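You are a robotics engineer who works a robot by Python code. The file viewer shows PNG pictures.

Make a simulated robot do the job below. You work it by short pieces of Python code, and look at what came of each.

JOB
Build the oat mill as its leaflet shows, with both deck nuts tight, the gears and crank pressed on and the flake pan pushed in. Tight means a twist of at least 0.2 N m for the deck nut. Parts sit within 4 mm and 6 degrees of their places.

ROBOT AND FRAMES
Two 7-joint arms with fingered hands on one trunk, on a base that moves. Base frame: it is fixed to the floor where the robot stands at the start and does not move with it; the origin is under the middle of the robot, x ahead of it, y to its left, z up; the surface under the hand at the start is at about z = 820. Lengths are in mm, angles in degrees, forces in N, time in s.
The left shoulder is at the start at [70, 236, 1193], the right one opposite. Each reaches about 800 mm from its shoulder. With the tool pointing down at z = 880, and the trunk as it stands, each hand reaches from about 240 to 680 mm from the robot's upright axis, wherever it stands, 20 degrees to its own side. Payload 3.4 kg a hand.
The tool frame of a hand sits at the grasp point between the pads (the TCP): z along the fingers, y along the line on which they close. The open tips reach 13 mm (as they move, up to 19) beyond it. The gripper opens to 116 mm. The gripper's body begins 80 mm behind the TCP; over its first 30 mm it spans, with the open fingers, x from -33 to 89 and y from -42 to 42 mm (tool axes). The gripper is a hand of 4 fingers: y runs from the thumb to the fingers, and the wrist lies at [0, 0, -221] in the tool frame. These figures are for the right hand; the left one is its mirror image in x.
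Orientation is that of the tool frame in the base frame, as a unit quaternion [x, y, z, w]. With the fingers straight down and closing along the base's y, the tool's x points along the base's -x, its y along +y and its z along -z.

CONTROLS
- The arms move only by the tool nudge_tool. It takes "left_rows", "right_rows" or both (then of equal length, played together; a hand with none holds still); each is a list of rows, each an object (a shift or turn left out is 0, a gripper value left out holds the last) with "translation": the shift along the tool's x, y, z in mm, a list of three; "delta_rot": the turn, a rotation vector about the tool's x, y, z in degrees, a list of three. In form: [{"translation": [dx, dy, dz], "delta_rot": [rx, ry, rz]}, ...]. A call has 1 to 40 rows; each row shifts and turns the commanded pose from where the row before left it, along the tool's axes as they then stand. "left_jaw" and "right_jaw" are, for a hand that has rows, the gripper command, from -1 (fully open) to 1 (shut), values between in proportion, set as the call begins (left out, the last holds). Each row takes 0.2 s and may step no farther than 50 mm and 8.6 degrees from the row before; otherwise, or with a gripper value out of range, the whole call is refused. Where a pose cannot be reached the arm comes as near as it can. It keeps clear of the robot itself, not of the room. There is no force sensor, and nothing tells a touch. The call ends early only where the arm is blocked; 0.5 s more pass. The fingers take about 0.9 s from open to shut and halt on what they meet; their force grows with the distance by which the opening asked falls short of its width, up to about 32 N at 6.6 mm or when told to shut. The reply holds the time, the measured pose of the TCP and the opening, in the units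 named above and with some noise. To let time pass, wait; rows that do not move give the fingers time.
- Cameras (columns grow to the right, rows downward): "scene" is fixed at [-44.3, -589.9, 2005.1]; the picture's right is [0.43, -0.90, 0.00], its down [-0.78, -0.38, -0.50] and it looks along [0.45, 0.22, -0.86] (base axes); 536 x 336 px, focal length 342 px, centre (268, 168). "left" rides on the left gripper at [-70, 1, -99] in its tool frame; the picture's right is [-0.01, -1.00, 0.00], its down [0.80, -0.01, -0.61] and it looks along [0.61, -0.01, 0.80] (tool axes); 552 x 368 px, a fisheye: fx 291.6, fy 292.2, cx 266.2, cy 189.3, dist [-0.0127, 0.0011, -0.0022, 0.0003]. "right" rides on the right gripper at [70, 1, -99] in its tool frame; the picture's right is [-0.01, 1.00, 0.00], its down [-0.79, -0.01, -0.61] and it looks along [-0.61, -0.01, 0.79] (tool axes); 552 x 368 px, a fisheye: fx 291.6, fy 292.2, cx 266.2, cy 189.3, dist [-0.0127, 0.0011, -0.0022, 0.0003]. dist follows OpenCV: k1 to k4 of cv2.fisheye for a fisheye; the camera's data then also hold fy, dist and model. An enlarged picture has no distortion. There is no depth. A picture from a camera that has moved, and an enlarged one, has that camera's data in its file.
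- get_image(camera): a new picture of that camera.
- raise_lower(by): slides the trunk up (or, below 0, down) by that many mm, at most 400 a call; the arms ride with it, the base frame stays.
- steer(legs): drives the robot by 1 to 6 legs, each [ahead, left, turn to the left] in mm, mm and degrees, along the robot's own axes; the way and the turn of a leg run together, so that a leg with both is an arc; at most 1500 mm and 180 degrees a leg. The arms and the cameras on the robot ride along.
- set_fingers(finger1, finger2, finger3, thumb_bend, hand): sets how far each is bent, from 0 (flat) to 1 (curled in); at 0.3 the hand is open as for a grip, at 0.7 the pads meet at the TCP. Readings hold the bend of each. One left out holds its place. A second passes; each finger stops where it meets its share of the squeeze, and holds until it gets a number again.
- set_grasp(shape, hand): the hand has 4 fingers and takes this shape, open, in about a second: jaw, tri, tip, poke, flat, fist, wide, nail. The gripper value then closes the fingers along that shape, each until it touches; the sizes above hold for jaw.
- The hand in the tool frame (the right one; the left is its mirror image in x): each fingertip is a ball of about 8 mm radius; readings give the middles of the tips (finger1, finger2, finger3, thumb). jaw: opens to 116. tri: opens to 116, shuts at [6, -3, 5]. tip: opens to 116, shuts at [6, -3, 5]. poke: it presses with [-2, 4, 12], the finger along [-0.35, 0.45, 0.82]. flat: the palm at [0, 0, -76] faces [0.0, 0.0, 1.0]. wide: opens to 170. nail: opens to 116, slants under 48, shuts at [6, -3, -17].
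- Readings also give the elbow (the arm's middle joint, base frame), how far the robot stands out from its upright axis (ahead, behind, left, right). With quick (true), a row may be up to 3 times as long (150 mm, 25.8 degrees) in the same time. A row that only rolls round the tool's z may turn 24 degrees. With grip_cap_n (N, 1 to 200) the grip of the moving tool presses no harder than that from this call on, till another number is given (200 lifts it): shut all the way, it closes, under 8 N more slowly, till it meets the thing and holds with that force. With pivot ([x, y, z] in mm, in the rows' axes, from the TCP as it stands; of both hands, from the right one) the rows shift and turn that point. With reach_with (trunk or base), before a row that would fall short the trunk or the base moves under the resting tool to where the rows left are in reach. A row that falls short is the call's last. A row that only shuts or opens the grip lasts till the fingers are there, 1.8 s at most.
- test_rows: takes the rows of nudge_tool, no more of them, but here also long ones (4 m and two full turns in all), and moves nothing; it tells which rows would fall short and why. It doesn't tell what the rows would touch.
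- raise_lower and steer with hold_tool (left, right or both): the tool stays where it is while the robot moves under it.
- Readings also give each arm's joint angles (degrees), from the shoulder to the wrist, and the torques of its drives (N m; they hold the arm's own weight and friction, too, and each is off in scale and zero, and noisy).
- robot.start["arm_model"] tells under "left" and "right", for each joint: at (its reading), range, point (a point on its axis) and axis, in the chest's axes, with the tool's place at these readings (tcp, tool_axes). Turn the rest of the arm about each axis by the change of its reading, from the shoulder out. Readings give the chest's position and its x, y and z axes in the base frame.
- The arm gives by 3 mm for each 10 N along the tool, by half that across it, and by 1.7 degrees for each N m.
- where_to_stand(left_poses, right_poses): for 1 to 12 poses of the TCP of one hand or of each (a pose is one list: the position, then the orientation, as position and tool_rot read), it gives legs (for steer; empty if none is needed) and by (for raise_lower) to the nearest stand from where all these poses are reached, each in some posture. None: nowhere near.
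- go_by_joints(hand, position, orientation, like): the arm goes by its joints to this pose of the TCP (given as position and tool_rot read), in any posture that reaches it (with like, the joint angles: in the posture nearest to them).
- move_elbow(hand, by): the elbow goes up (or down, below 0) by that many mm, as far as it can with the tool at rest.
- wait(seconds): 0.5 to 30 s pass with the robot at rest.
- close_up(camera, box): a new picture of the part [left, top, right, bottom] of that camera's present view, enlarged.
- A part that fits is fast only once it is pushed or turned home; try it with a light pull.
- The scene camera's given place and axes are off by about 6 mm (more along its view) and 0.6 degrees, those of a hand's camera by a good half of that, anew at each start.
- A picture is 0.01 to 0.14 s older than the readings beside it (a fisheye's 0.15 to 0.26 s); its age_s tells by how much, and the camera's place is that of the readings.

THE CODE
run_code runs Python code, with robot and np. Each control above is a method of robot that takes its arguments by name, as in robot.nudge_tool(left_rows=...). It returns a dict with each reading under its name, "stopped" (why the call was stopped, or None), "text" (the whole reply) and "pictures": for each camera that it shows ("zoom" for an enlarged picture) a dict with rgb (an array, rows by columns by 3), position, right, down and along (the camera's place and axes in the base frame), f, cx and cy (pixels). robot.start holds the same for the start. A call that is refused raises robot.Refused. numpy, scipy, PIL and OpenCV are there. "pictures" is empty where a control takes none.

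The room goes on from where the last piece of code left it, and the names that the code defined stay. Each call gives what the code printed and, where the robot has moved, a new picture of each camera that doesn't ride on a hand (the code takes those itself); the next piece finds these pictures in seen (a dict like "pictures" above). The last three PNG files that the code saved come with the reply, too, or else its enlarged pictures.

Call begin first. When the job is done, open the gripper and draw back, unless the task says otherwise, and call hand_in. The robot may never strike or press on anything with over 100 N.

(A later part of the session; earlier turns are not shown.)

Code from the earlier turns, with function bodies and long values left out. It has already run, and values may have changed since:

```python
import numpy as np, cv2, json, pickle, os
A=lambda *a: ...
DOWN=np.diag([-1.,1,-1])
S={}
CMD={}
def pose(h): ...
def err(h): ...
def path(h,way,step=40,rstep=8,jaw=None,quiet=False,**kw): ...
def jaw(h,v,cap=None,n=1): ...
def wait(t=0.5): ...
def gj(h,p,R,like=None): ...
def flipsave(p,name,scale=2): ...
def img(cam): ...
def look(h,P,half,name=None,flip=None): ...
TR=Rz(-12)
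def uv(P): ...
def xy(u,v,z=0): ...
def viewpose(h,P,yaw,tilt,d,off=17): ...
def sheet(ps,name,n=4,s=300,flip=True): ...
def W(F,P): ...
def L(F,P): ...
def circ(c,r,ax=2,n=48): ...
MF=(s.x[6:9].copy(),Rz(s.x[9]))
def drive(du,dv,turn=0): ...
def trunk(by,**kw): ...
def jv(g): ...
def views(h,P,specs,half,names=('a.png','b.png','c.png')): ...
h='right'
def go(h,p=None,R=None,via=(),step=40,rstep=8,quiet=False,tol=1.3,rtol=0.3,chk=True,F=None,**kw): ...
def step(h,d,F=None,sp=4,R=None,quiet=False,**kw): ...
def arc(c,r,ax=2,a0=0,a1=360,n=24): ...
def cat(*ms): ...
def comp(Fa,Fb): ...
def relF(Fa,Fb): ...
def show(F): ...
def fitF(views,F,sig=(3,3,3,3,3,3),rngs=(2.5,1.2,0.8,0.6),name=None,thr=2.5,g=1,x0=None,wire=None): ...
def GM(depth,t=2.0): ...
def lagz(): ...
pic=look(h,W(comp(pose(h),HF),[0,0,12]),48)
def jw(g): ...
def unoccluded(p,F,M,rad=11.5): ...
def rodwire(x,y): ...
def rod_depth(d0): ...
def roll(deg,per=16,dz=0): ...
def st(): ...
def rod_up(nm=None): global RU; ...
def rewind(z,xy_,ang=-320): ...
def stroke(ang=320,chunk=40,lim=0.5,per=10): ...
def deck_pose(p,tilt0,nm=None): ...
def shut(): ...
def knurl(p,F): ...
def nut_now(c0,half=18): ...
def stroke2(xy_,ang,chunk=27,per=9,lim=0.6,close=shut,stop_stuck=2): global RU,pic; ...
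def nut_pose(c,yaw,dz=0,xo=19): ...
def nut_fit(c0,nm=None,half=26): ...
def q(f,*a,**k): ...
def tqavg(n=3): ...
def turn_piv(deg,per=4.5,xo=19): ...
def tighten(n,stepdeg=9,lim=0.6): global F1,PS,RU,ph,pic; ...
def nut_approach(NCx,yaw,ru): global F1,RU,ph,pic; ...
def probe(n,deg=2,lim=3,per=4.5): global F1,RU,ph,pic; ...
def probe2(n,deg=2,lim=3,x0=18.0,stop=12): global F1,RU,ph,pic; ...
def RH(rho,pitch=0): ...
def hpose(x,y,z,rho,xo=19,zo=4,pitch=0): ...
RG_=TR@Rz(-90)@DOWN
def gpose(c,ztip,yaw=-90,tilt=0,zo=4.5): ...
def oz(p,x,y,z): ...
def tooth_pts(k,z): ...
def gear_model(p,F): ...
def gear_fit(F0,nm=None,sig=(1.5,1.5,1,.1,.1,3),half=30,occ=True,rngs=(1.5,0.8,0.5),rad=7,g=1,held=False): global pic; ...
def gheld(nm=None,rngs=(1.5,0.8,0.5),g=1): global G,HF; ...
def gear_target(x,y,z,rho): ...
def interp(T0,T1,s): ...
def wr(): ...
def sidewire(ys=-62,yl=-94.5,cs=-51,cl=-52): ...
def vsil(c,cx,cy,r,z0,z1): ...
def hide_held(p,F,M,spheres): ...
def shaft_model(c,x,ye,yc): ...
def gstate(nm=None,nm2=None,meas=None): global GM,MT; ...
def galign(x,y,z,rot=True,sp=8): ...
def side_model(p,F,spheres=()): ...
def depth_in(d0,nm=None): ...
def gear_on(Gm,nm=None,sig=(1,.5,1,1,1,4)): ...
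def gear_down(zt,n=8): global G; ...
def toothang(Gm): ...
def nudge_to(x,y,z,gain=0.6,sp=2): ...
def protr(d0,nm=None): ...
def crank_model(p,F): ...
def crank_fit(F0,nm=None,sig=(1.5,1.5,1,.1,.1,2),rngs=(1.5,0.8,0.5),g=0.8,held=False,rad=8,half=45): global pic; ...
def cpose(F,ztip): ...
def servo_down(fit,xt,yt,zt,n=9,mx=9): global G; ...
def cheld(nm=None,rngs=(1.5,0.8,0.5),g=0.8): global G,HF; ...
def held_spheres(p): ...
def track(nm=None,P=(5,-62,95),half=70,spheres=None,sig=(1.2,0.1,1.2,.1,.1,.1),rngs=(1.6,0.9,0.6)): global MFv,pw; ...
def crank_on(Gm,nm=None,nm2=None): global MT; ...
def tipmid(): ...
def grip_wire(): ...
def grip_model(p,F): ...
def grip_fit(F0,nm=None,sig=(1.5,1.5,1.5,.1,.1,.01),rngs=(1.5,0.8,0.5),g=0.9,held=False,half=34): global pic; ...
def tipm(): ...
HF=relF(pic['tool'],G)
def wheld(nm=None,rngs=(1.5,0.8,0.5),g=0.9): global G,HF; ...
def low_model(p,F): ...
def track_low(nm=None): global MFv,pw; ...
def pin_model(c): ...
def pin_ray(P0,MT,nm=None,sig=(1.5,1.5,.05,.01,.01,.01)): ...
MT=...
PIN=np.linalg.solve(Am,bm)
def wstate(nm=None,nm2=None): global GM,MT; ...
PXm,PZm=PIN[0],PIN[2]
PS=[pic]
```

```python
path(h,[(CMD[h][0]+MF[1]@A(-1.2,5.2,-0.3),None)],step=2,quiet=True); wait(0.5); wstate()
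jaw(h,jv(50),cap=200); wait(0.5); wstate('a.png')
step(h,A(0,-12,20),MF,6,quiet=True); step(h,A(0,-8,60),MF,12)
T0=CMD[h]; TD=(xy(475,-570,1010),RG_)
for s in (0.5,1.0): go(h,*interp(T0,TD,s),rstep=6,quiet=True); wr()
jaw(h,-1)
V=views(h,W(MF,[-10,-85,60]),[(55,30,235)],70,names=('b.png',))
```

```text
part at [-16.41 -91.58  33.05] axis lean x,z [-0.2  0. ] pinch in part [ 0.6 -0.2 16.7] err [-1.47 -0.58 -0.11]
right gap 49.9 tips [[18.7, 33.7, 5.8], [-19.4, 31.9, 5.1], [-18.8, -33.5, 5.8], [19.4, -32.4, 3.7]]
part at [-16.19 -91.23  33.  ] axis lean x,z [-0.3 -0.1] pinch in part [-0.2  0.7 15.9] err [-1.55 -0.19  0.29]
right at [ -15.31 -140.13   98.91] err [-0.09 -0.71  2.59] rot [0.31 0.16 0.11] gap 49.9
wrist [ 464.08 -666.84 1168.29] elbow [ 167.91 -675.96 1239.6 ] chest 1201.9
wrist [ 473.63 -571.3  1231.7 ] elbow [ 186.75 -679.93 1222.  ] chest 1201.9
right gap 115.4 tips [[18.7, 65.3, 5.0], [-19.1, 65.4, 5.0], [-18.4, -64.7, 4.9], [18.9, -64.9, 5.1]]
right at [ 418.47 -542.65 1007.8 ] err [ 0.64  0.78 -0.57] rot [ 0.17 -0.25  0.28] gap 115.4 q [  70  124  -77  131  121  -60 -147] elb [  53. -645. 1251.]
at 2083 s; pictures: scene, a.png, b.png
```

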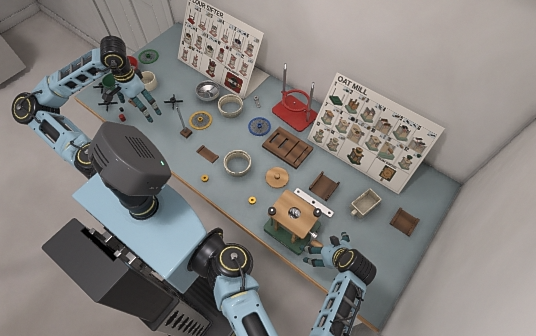

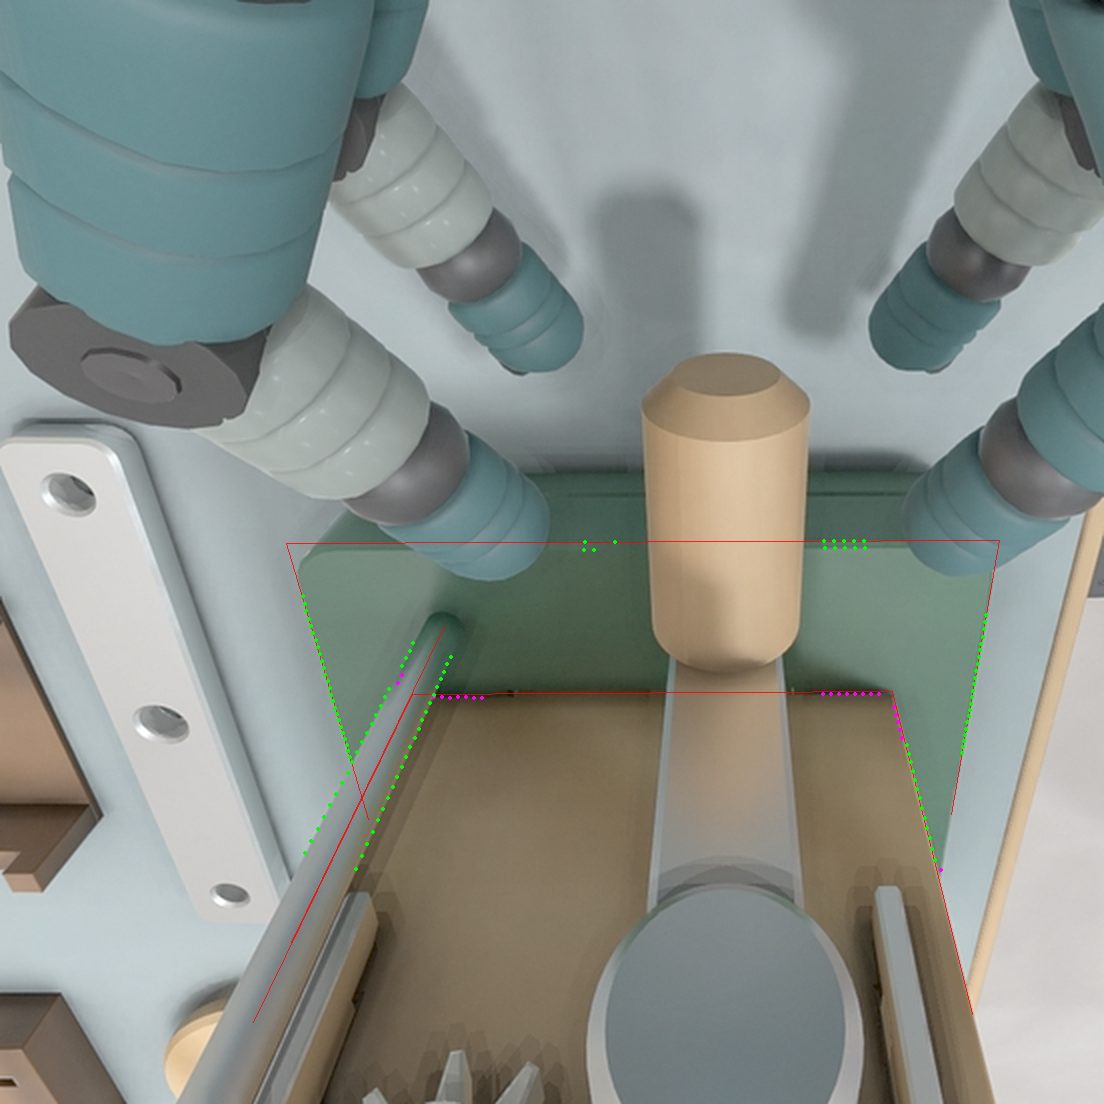

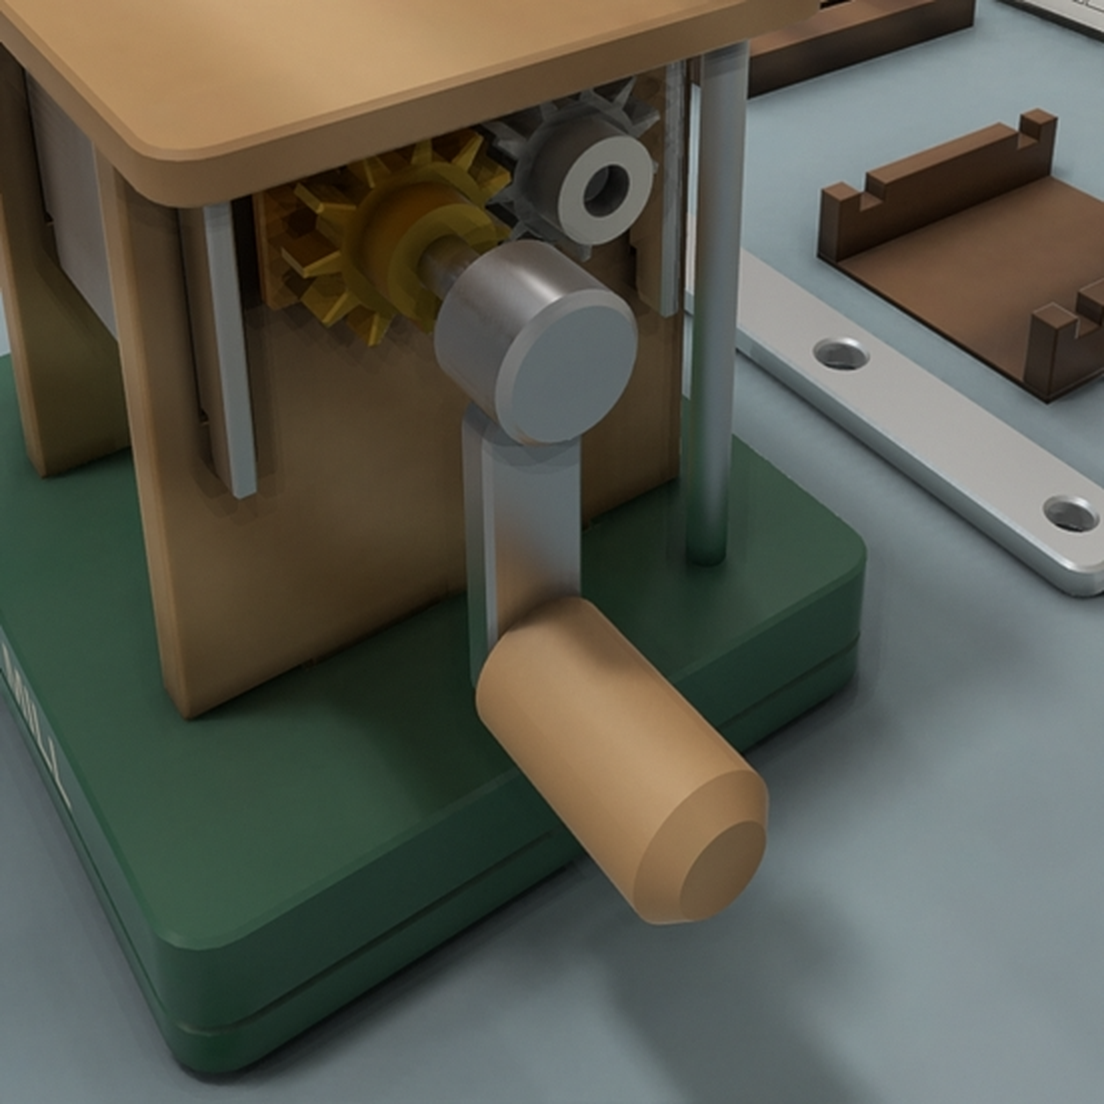

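```python
print(uv(pose(h)[0]),S[h+'_joint angles'])
go(h,xy(490,-560,1070),TR@DOWN)
print(uv(pose(h)[0]),S[h+'_joint angles'])
trunk(110)
gj(h,xy(480,-420,1160),TR@DOWN,like=[45,70,-50,120,70,-100,-40])
print(uv(pose(h)[0]),S[h+'_joint angles'])
```

```text
[ 418.47 -542.65 1007.8 ] [69.5, 124.0, -77.1, 130.9, 121.3, -60.4, -146.9]
right at [ 489.15 -560.14 1069.6 ] err [-0.85 -0.14 -0.4 ] rot [ 0.23 -0.02  0.18] gap 115.4 q [  56   85  -38  114   95 -108  -61] elb [ 219. -675. 1197.]
[ 489.15 -560.14 1069.6 ] [56.5, 84.6, -38.3, 114.1, 95.1, -107.7, -61.3]
chest [ 106.25 -167.98 1309.1 ] right [ 490.19 -558.28 1179.3 ] left [ 409.13  191.96 1238.6 ]
right at [ 382.6 -511.3 1159.9] err [ 0.41 -0.68 -0.1 ] [-0.11  0.01  0.07] q [61.7, 63.7, -44.3, 126.4, 91.6, -113.1, -32.1] elbow [164.0, -689.6, 1261.5]
[ 480.54 -420.58 1159.9 ] [61.7, 63.7, -44.3, 126.4, 91.6, -113.1, -32.1]
at 2091 s; pictures: scene
```

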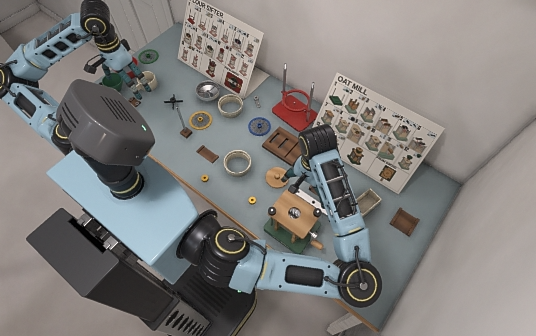

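```python
from PIL import Image
r=robot.close_up(camera='scene',box=[315,70,450,195]); Image.fromarray(r['pictures']['zoom']['rgb']).save('a.png')
r=robot.close_up(camera='scene',box=[80,35,180,115]); Image.fromarray(r['pictures']['zoom']['rgb']).save('b.png')
print(r['pictures']['zoom']['rgb'].shape)
```

```text
(336, 536, 3)
at 2091 s; pictures: a.png, b.png
```

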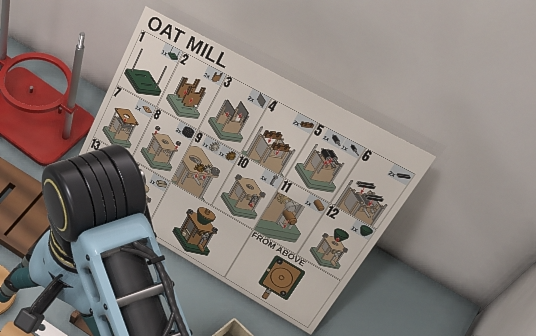

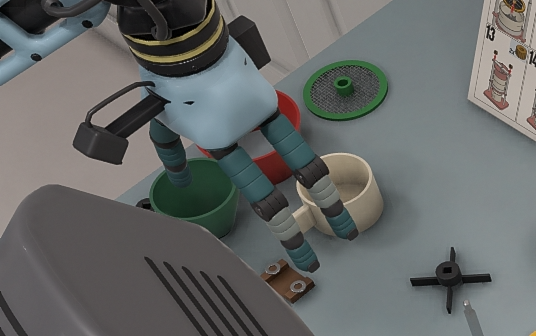

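```python
drive(0,370); drive(0,370)
```

```text
robot uv [104.54 195.51] -12.2 stands out [425.0, 263.0, 577.0, 546.0] right [ 480.19  -55.78 1159.7 ] left [ 411.41  556.4  1238.1 ]
robot uv [107.68 563.09] -12.8 stands out [425.0, 263.0, 577.0, 545.0] right [ 481.73  310.24 1159.6 ] left [ 415.25  923.11 1238.3 ]
at 2097 s; pictures: scene
```

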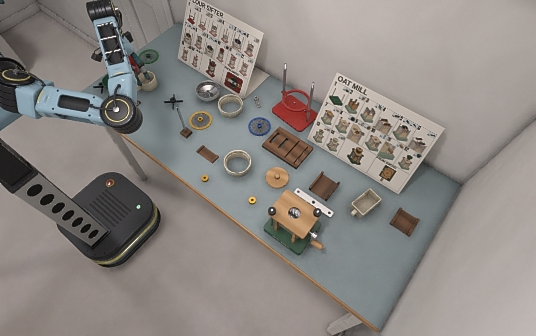

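```python
r=robot.close_up(camera='scene',box=[303,128,403,190]); Image.fromarray(r['pictures']['zoom']['rgb']).save('a.png')
r=robot.close_up(camera='scene',box=[250,160,400,256]); Image.fromarray(r['pictures']['zoom']['rgb']).save('b.png'); Z0=r['pictures']['zoom']
r=robot.close_up(camera='scene',box=[375,135,445,180]); Image.fromarray(r['pictures']['zoom']['rgb']).save('c.png')
drive(0,170,0.5)
```

```text
robot uv [111.16 735.28] -12.4 stands out [425.0, 263.0, 577.0, 546.0] right [ 485.49  481.56 1160.  ] left [ 415.51 1095.02 1237.8 ]
at 2100 s; pictures: scene, a.png, b.png, c.png
```

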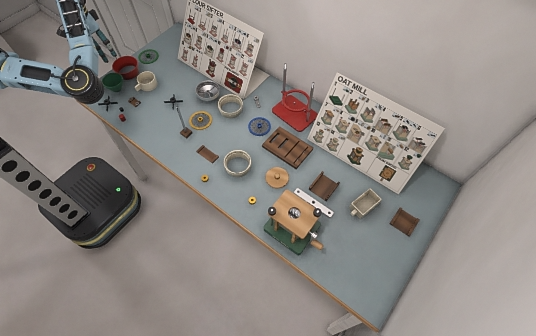

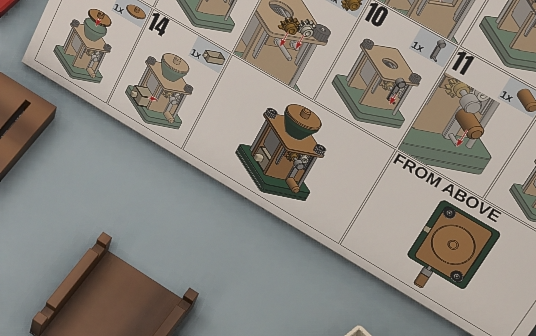

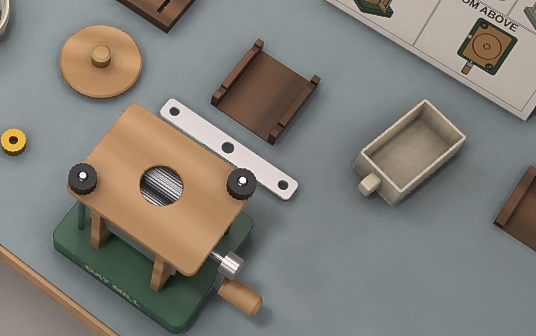

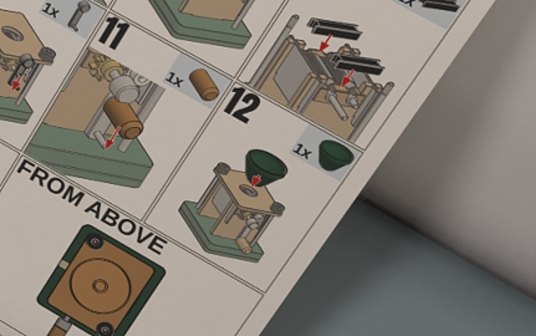

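```python
P=xy(533,611,850)
for sp in [(0,0,260),(0,25,280),(35,25,260),(-35,25,260)]:
    pp,R=viewpose(h,P,*sp); print(sp,uv(pp)); 
V=views(h,P,[(0,0,270),(0,30,260),(-50,25,260)],80)
```

```text
(0, 0, 260) [511.21 611.73 994.25]
(0, 25, 280) [437.98 611.86 985.5 ]
(35, 25, 260) [466.47 565.3  971.53]
(-35, 25, 260) [467.3  657.89 971.53]
right at [ 508.06  612.01 1002.9 ] err [ 0.38  0.21 -0.71] rot [ 0.    0.   -0.05] gap 115.4 q [ 58  41 -71 116  67 -97 -21] elb [ 371.  339. 1198.]
right at [441.67 612.21 964.6 ] err [-0.34  0.48  0.57] rot [ 0.09 -0.18  0.51] gap 115.4 q [ 44  50 -90 143  14 -92   0] elb [ 317.  305. 1169.]
right at [480.38 672.98 971.3 ] err [-1.3  -0.32 -0.23] rot [-0.06 -0.16  0.12] gap 115.4 q [  56   18  -86  113   40 -114   47] elb [ 399.  441. 1162.]
at 2114 s; pictures: scene, a.png, b.png, c.png
```

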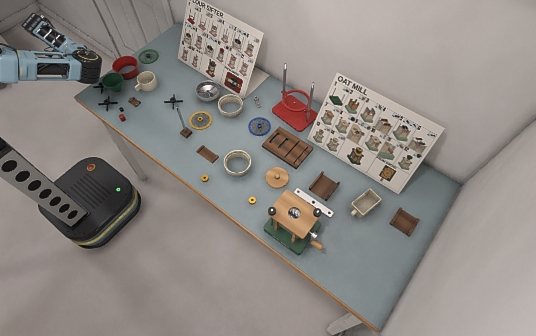

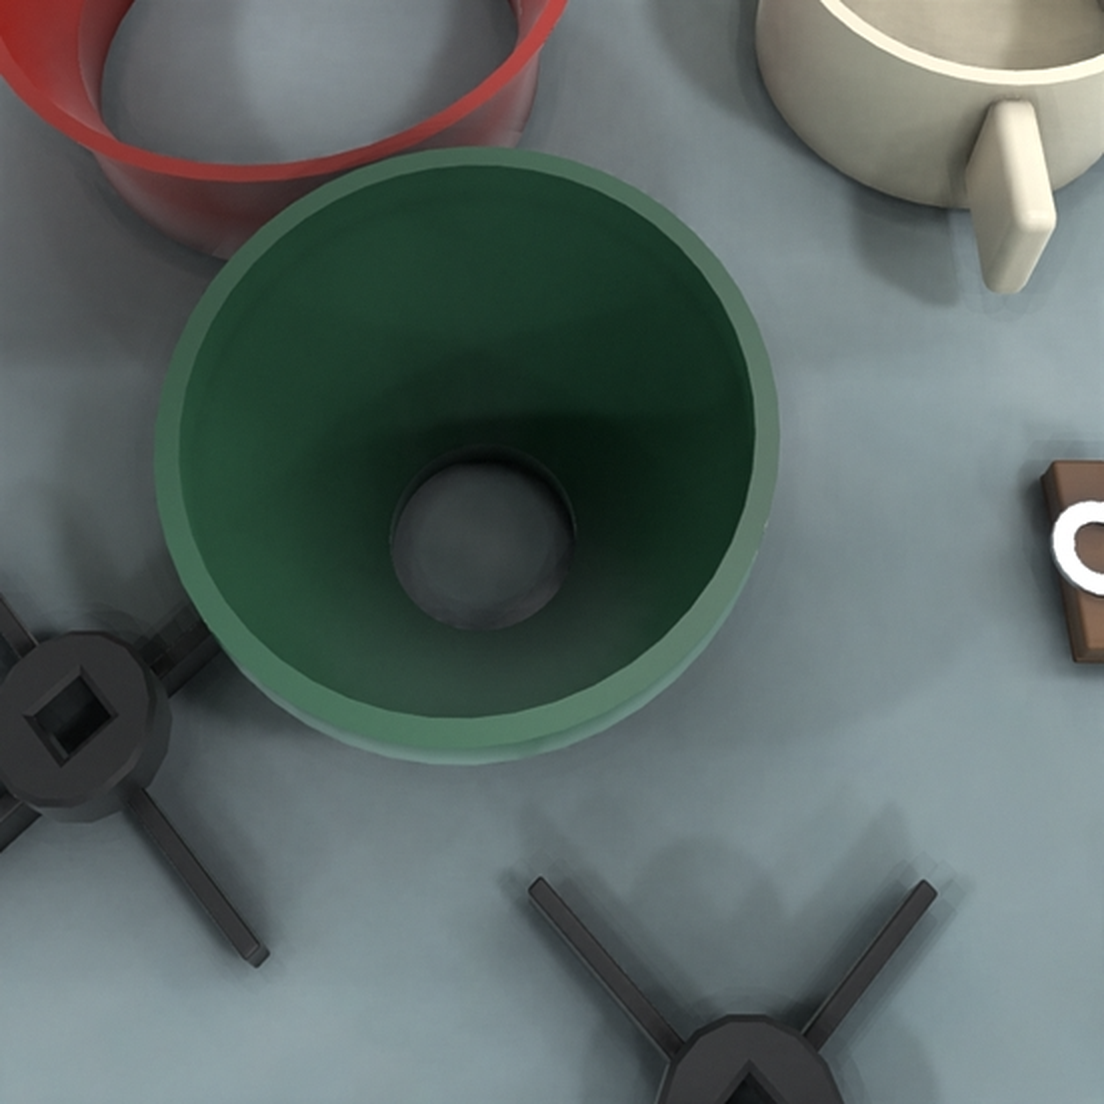

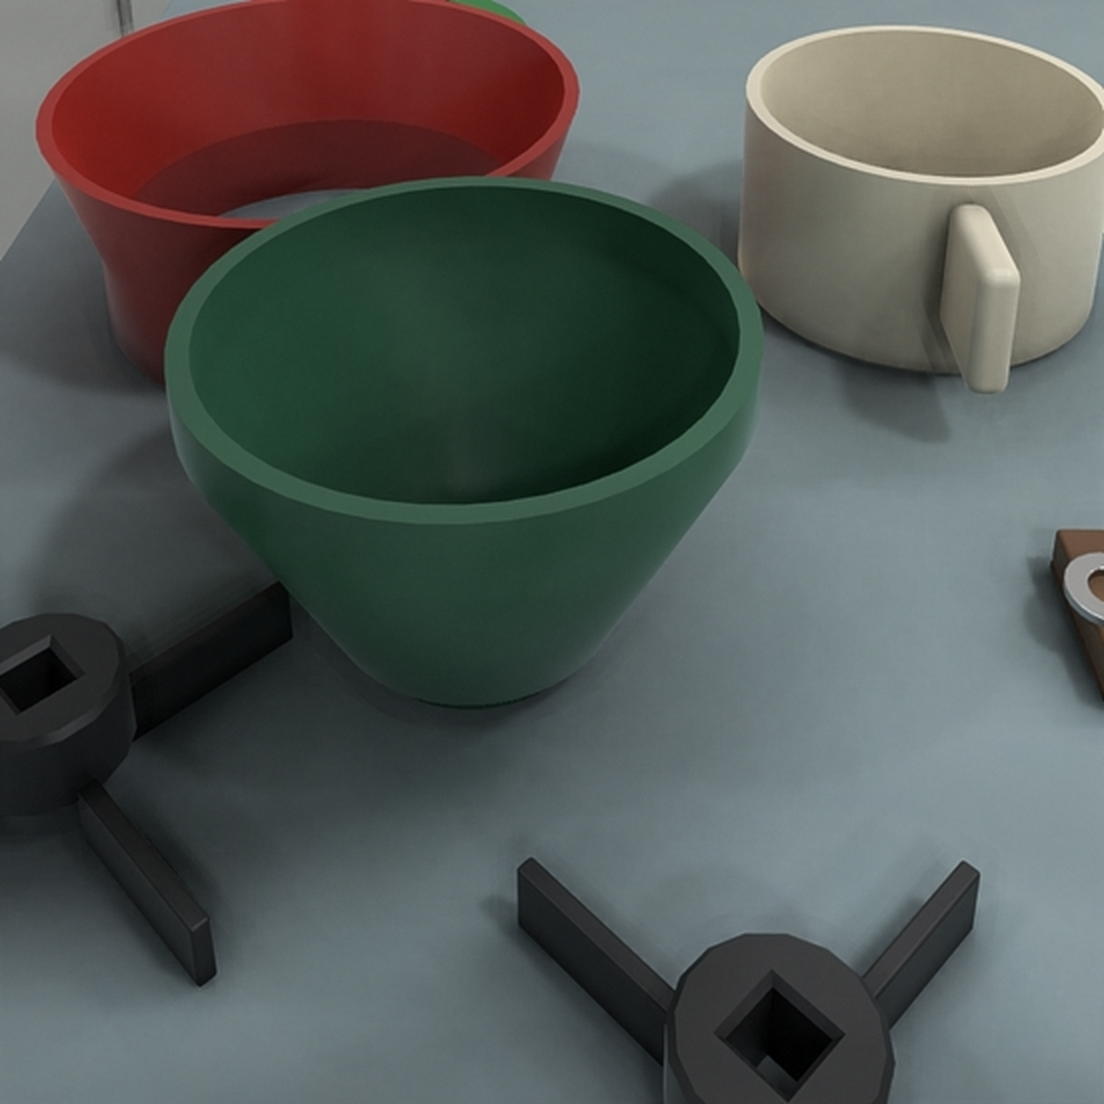

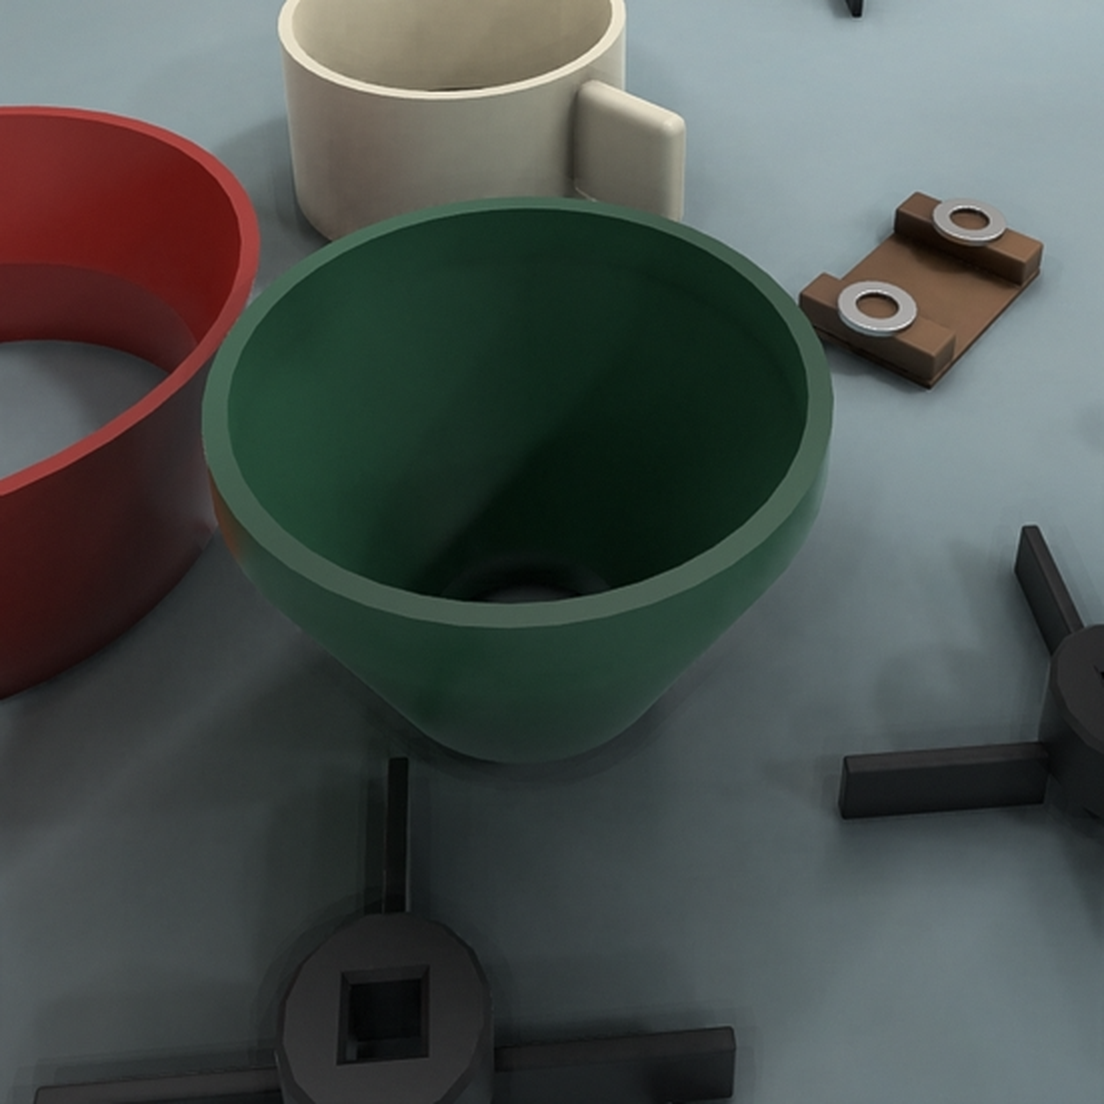

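```python
from scipy.optimize import least_squares
outer={0:[(155,455),(779,430),(480,147),(460,747)],1:[(165,365),(763,335),(465,177),(445,523)],2:[(202,415),(833,395),(520,196),(520,627)]}
inner={0:[(179,455),(755,430),(480,166),(460,717)],1:[(189,362),(739,332),(465,190),(445,503)],2:[(228,412),(808,393),(520,209),(520,602)]}
def res(x):
    o=[]
    for D,r in((outer,x[3]),(inner,x[4])):
        for i,l in D.items():
            for a,b in l:
                p=uv(oz(V[i],a,b,x[2])); o.append(np.hypot(p[0]-x[0],p[1]-x[1])-r)
    return o
s=least_squares(res,[533,611,885,42,39]); print(s.x,np.round(s.fun,2))
HP=s.x
# inner bottom
for a,b in[(390,545),(574,540),(482,462),(482,630)]: print(uv(oz(V[0],a,b,820)))
print('front of spout',uv(oz(V[1],470,709,820)))
print('red ring'); 
```

```text
[530.55 623.75 880.43  44.72  41.06] [-0.86  0.74 -0.04 -0.04  0.55 -0.81  0.35 -0.5   0.1   0.14  0.12  0.26 -0.57  0.96  0.05  0.06  0.8  -0.7  -0.74 -0.49  0.2   0.28 -0.09  0.24]
[531.22 639.57 820.  ]
[531.78 607.34 820.  ]
[545.98 623.8  820.  ]
[516.74 623.15 820.  ]
front of spout [513.45 624.73 820.  ]
red ring
at 2114 s; pictures: none, as the robot has not moved
```

```python
print(circ((0,0,0),45).shape if hasattr(circ((0,0,0),45),'shape') else type(circ((0,0,0),45)))
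G=(xy(531,623.7,880.4),TR.copy())
go(h,xy(531,623.7,935),TR@DOWN)
pic=look(h,G[0],62,'a.png')
```

```text
(49, 3)
right at [530.71 623.26 932.7 ] err [-0.29 -0.44 -2.3 ] rot [ 0.23 -0.02  0.07] gap 115.4 q [ 63  37 -86 104  66 -83 -23] elb [ 386.  357. 1204.]
at 2118 s; pictures: scene, a.png
```

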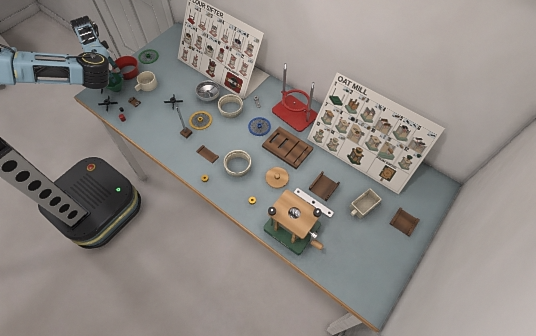

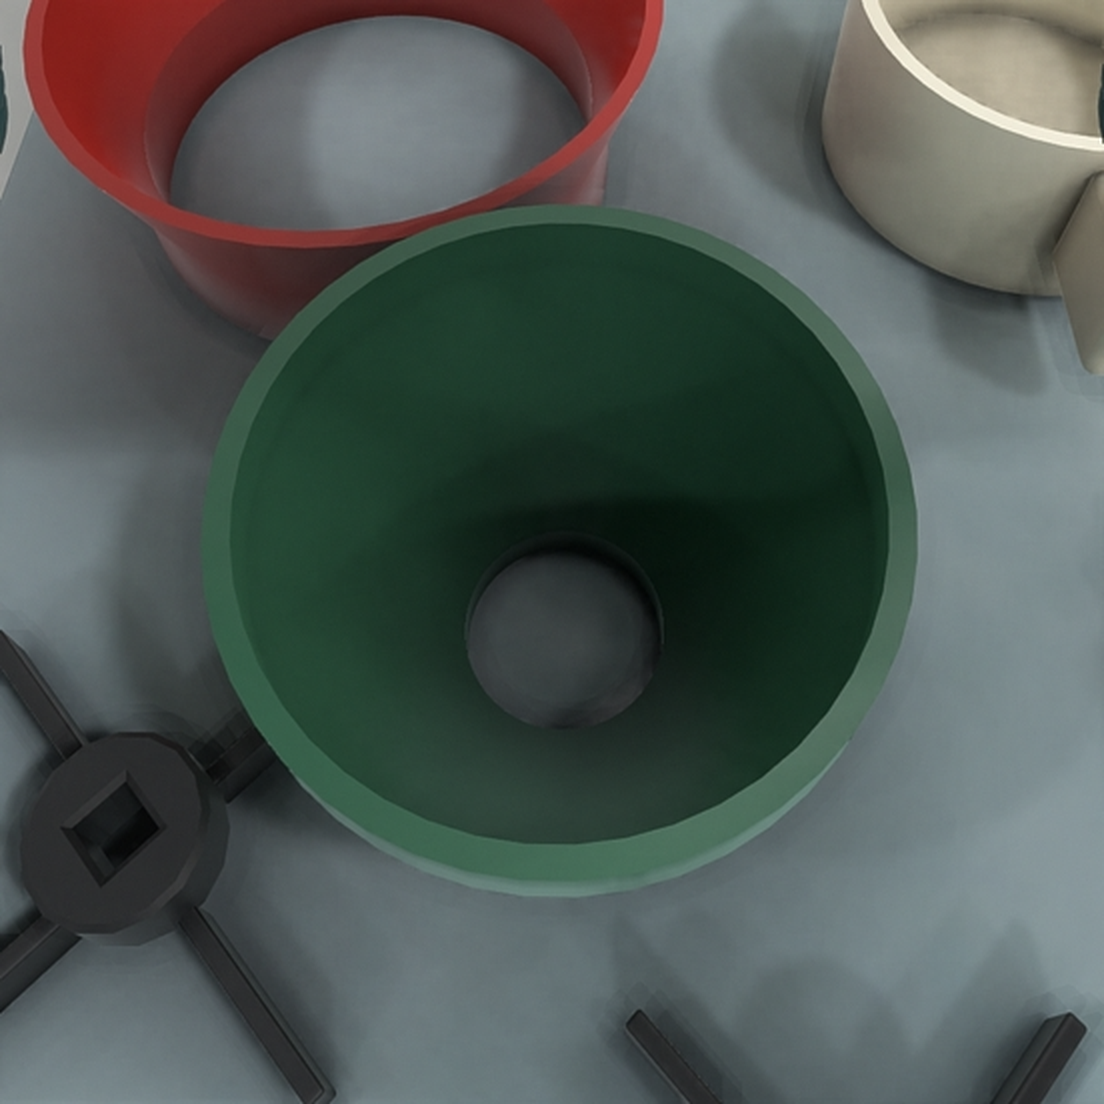

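```python
V.append(pic)
outer[3]=[(202,545),(917,525),(560,205),(560,884)]; inner[3]=[(230,545),(888,525),(560,223),(560,844)]
def res(x):
    o=[]
    for D,r,z in((outer,x[3],x[2]),(inner,x[4],x[5])):
        for i,l in D.items():
            for a,b in l:
                p=uv(oz(V[i],a,b,z)); o.append(np.hypot(p[0]-x[0],p[1]-x[1])-r)
    return o
s=least_squares(res,[533,611,885,42,39,885]); print(s.x,np.round(s.fun,2))
for a,b in[(467,640),(662,636),(565,552),(565,728)]: print(uv(oz(pic,a,b,820)))
RO,RI,DZ=s.x[3],s.x[4],s.x[2]-s.x[5]
def hop_model(p,F): return cat(arc((0,0,0),RI,2,0,360,72),arc((0,0,DZ),RO,2,-110,110,48))
def hop_wire(): return [circ((0,0,0),RI),circ((0,0,DZ),RO),circ((0,0,820-s.x[5]),16)]
HW=hop_wire()
def hop_fit(F0,nm=None,sig=(1.5,1.5,1.5,.1,.1,.01),rngs=(1.5,0.8,0.5),held=False,half=62):
    global pic
    pic=p=look(h,F0[0],half)
    if held: F0=comp(p['tool'],HF)
    return fitF([(p,unoccluded(p,F0,hop_model(p,F0),rad=9))],F0,sig=sig,rngs=rngs,name=nm,wire=HW,thr=1.5,g=0.8)
G=(xy(s.x[0],s.x[1],s.x[5]),TR.copy())
G=hop_fit(G,'a.png'); print(uv(G[0]),L(pic['tool'],G[0]))
```

```text
[530.3  623.67 880.65  44.64  41.08 880.42] [-0.79  0.68  0.13 -0.17  0.63 -0.86  0.27 -0.41  0.36 -0.06 -0.03  0.42 -0.43  0.28 -0.64  0.62 -0.53  0.84  0.28 -0.2   0.81 -0.82 -0.47 -0.76  0.41  0.02  0.02  0.11
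 -0.18  0.33 -0.22  0.36]
[530.36 639.45 820.  ]
[530.74 607.21 820.  ]
[545.3  623.24 820.  ]
[516.37 623.29 820.  ]
fit [-0.38 -0.28  0.06 -0.    0.01  0.  ] sd [0.06 0.04 0.1  0.09 0.09 0.01] inl 120 / 120
[529.92 623.39 880.48] [ 0.21  0.29 52.83]
at 2118 s; pictures: a.png
```

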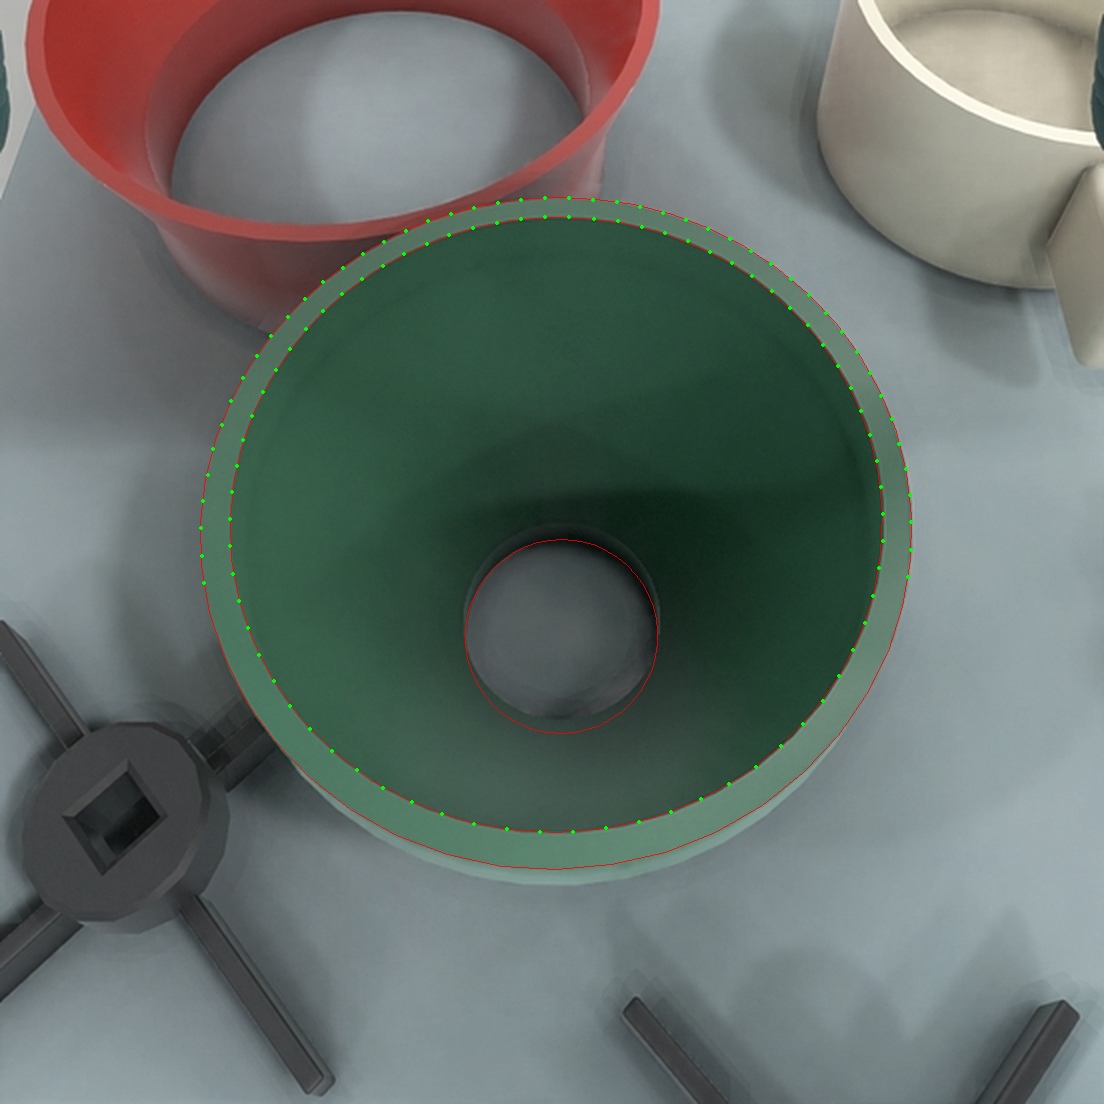

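```python
for i in range(9):
    t=L(pic['tool'],G[0]); print('in tool',t,'err',err(h)[0])
    if t[2]<1.3 or lagz()>3.8: break
    e=t-A(0,0,0.3); e[2]=np.clip(e[2]*0.8,1.2,16); e[:2]*=0.6
    path(h,[(CMD[h][0]+pic['tool'][1]@e,None)],step=5,quiet=True)
    G=q(hop_fit,G,'a.png')
print(uv(G[0]),S['right_fingertips'])
p=img('right'); flipsave(p,'b.png') if False else None
```

```text
in tool [ 0.21  0.29 52.83] err [-0.37 -0.37 -2.3 ]
in tool [ 1.61 -1.49 39.38] err [ 0.61  1.18 -0.5 ]
in tool [ 0.88 -0.89 23.08] err [1.24 1.58 0.6 ]
in tool [ 1.03 -0.24  7.21] err [3.03 0.76 0.4 ]
in tool [1.5  0.05 2.72] err [2.58 1.05 0.23]
in tool [ 0.73 -0.34  0.56] err [1.16 0.33 0.87]
[528.82 623.32 879.74] [[18.7, 65.3, 5.0], [-19.1, 65.4, 5.0], [-19.1, -66.0, 5.1], [18.7, -65.8, 4.1]]
at 2123 s; pictures: scene, a.png
```

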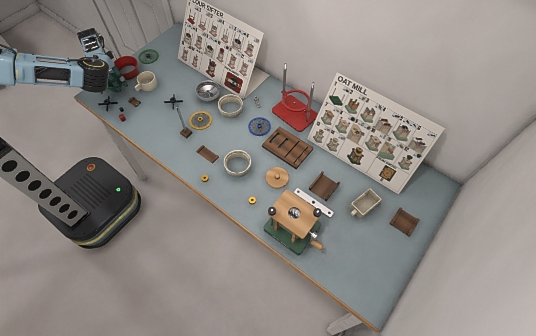

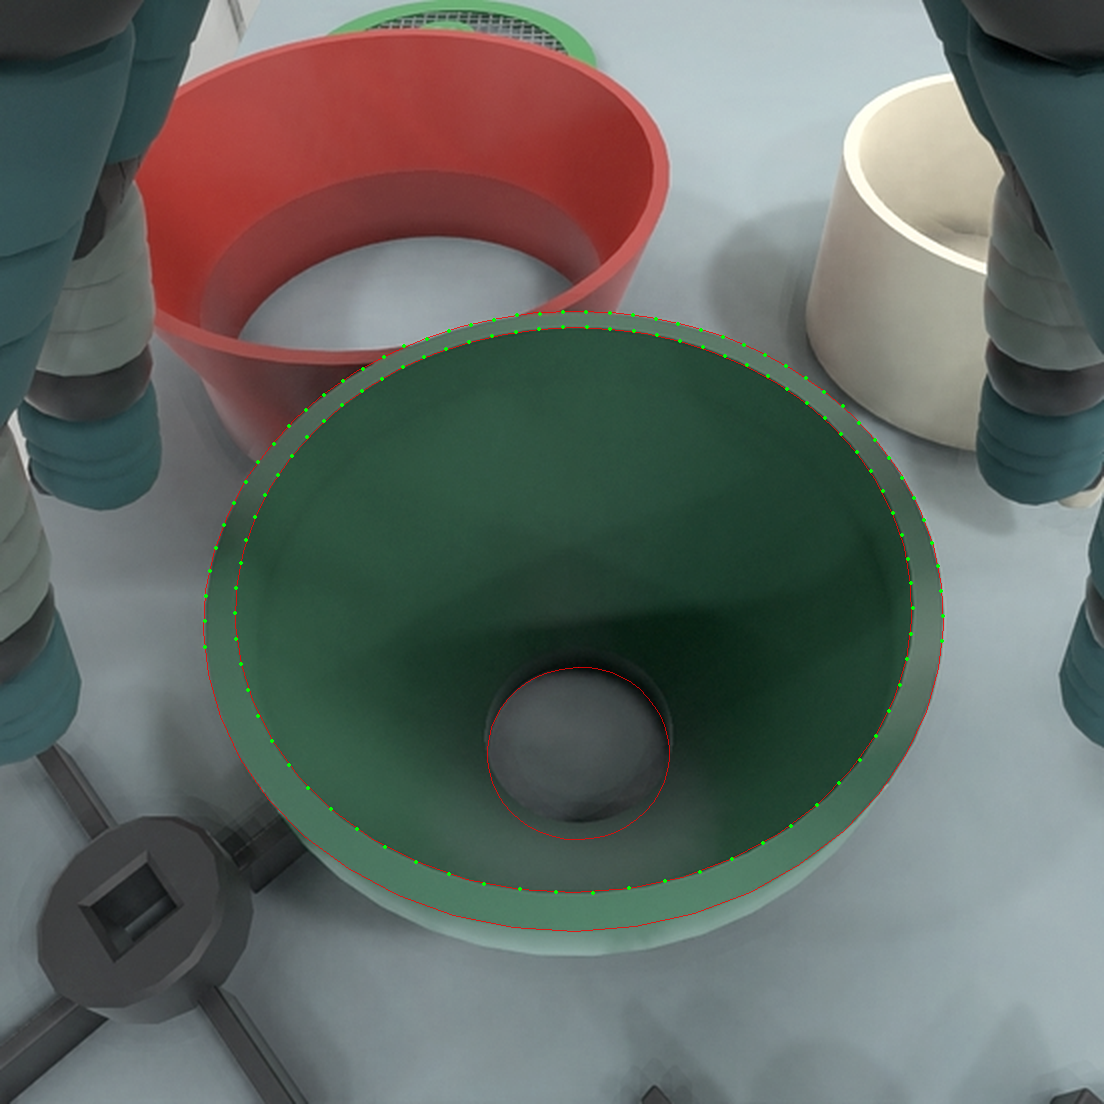

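```python
jaw(h,jv(92)); print(S['right_fingertips'])
G=hop_fit(G,'a.png'); print(L(pic['tool'],G[0]))
jaw(h,1,cap=12); wait(0.5); print(S['right_fingertips'],S['right_finger_gap'])
G=hop_fit(G,'b.png',sig=(1.5,1.5,1.5,2,2,.01)); HF=relF(pic['tool'],G); print(show(HF),uv(G[0]))
```

```text
right gap 92.2 tips [[19.1, 55.2, 4.1], [-19.2, 54.0, 5.0], [-18.6, -54.1, 3.5], [18.7, -53.2, 4.4]]
[[19.1, 55.2, 4.1], [-19.2, 54.0, 5.0], [-18.6, -54.1, 3.5], [18.7, -53.2, 4.4]]
fit [ 0.86  0.25  1.05 -0.02  0.01  0.  ] sd [0.06 0.05 0.08 0.08 0.08 0.01] inl 118 / 120
[-0.28  0.06 -0.61]
right gap 75.7 tips [[18.4, 47.3, 4.1], [-18.5, 46.9, 4.8], [-18.5, -45.8, 5.0], [19.0, -45.5, 5.6]]
[[18.4, 47.3, 4.1], [-18.5, 46.9, 4.8], [-18.5, -45.8, 5.0], [19.0, -45.5, 5.6]] 75.4
fit [-0.06  0.84  0.09 -0.18  0.23  0.  ] sd [0.07 0.07 0.12 0.16 0.16 0.01] inl 93 / 95
[-0.25  0.91 -0.78] [   0.01 -179.73   -0.51] [529.62 624.41 880.89]
at 2126 s; pictures: scene, a.png, b.png
```

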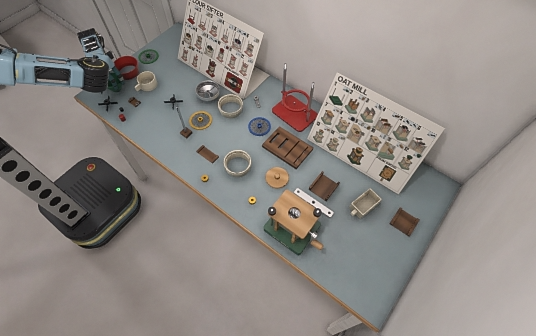

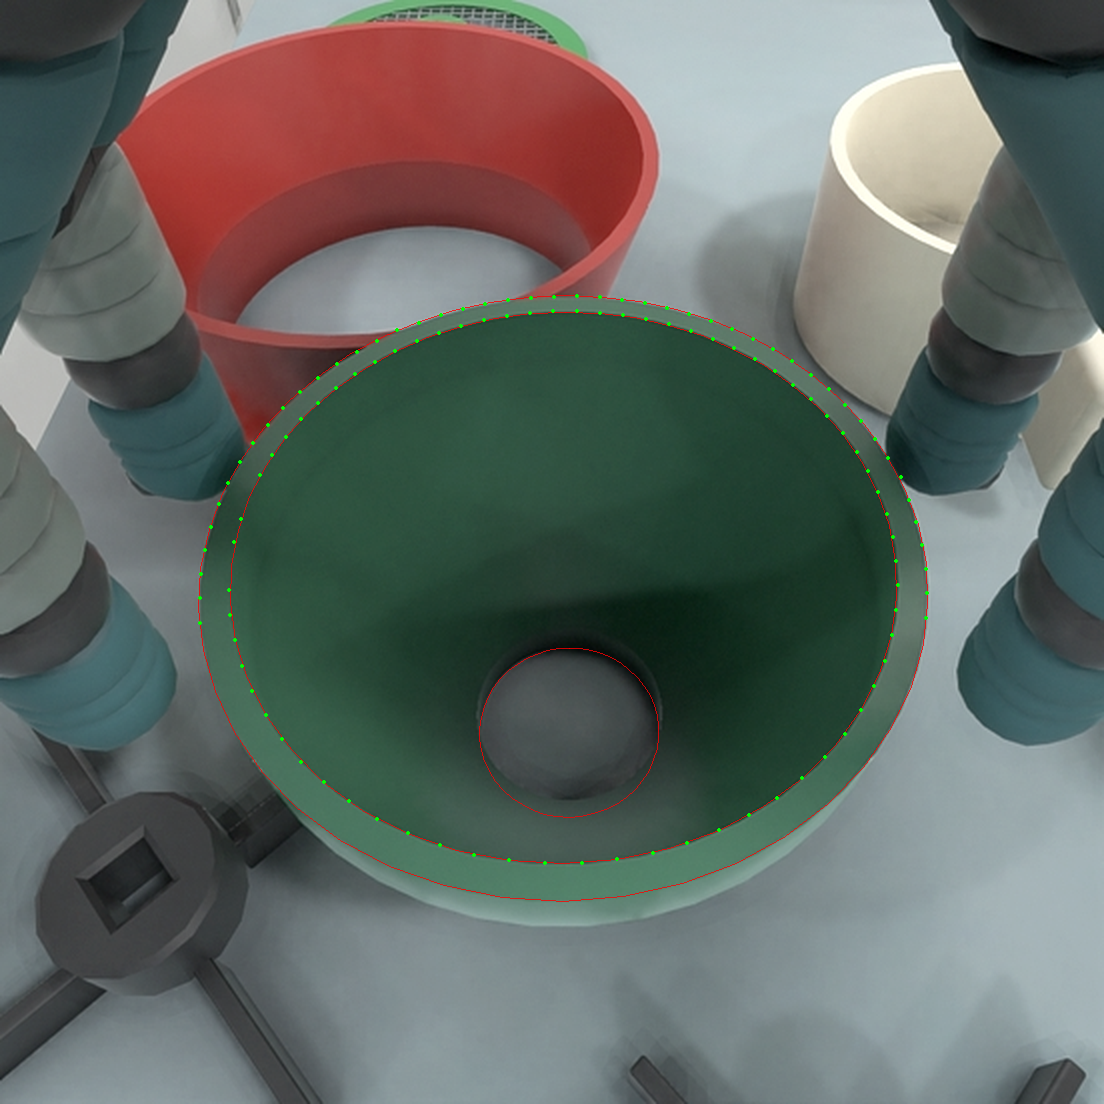

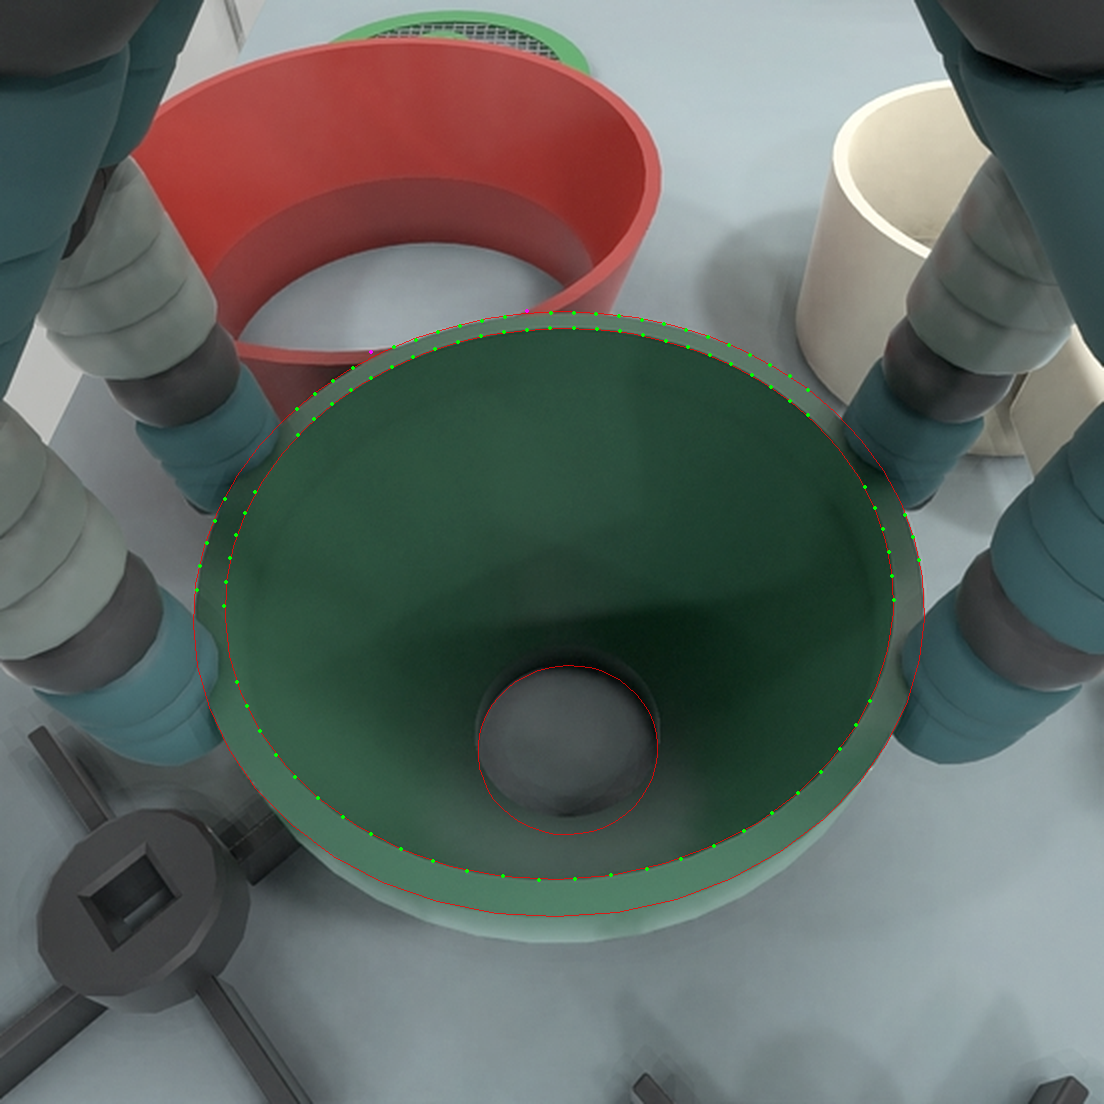

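```python
def hheld(nm=None):
    global G,HF
    G=q(hop_fit,comp(pose(h),HF),nm,(1.5,1.5,1.5,3,3,.01),(1.5,0.8,0.5),True)
    HF=relF(pic['tool'],G); ax=-HF[1][:,2]
    print('held',HF[0],'tilt',np.degrees(np.arcsin(ax[:2])).round(1),'world',uv(G[0]),'t',S['clock'])
path(h,[(CMD[h][0]+A(0,0,16),None)],step=5,quiet=True); hheld()
path(h,[(CMD[h][0]+A(0,0,70),None)],step=14,quiet=True); hheld()
wait(2); hheld('a.png')
```

```text
held [-0.27  0.94 -0.73] tilt [ 0.4 -0.3] world [529.4  622.59 896.14] t 2127.5
held [-0.29  0.97 -0.73] tilt [ 0.4 -0.3] world [529.09 624.05 967.08] t 2128.9
held [-0.28  0.97 -0.72] tilt [ 0.4 -0.3] world [529.3  624.02 966.94] t 2130.9
at 2131 s; pictures: scene, a.png
```

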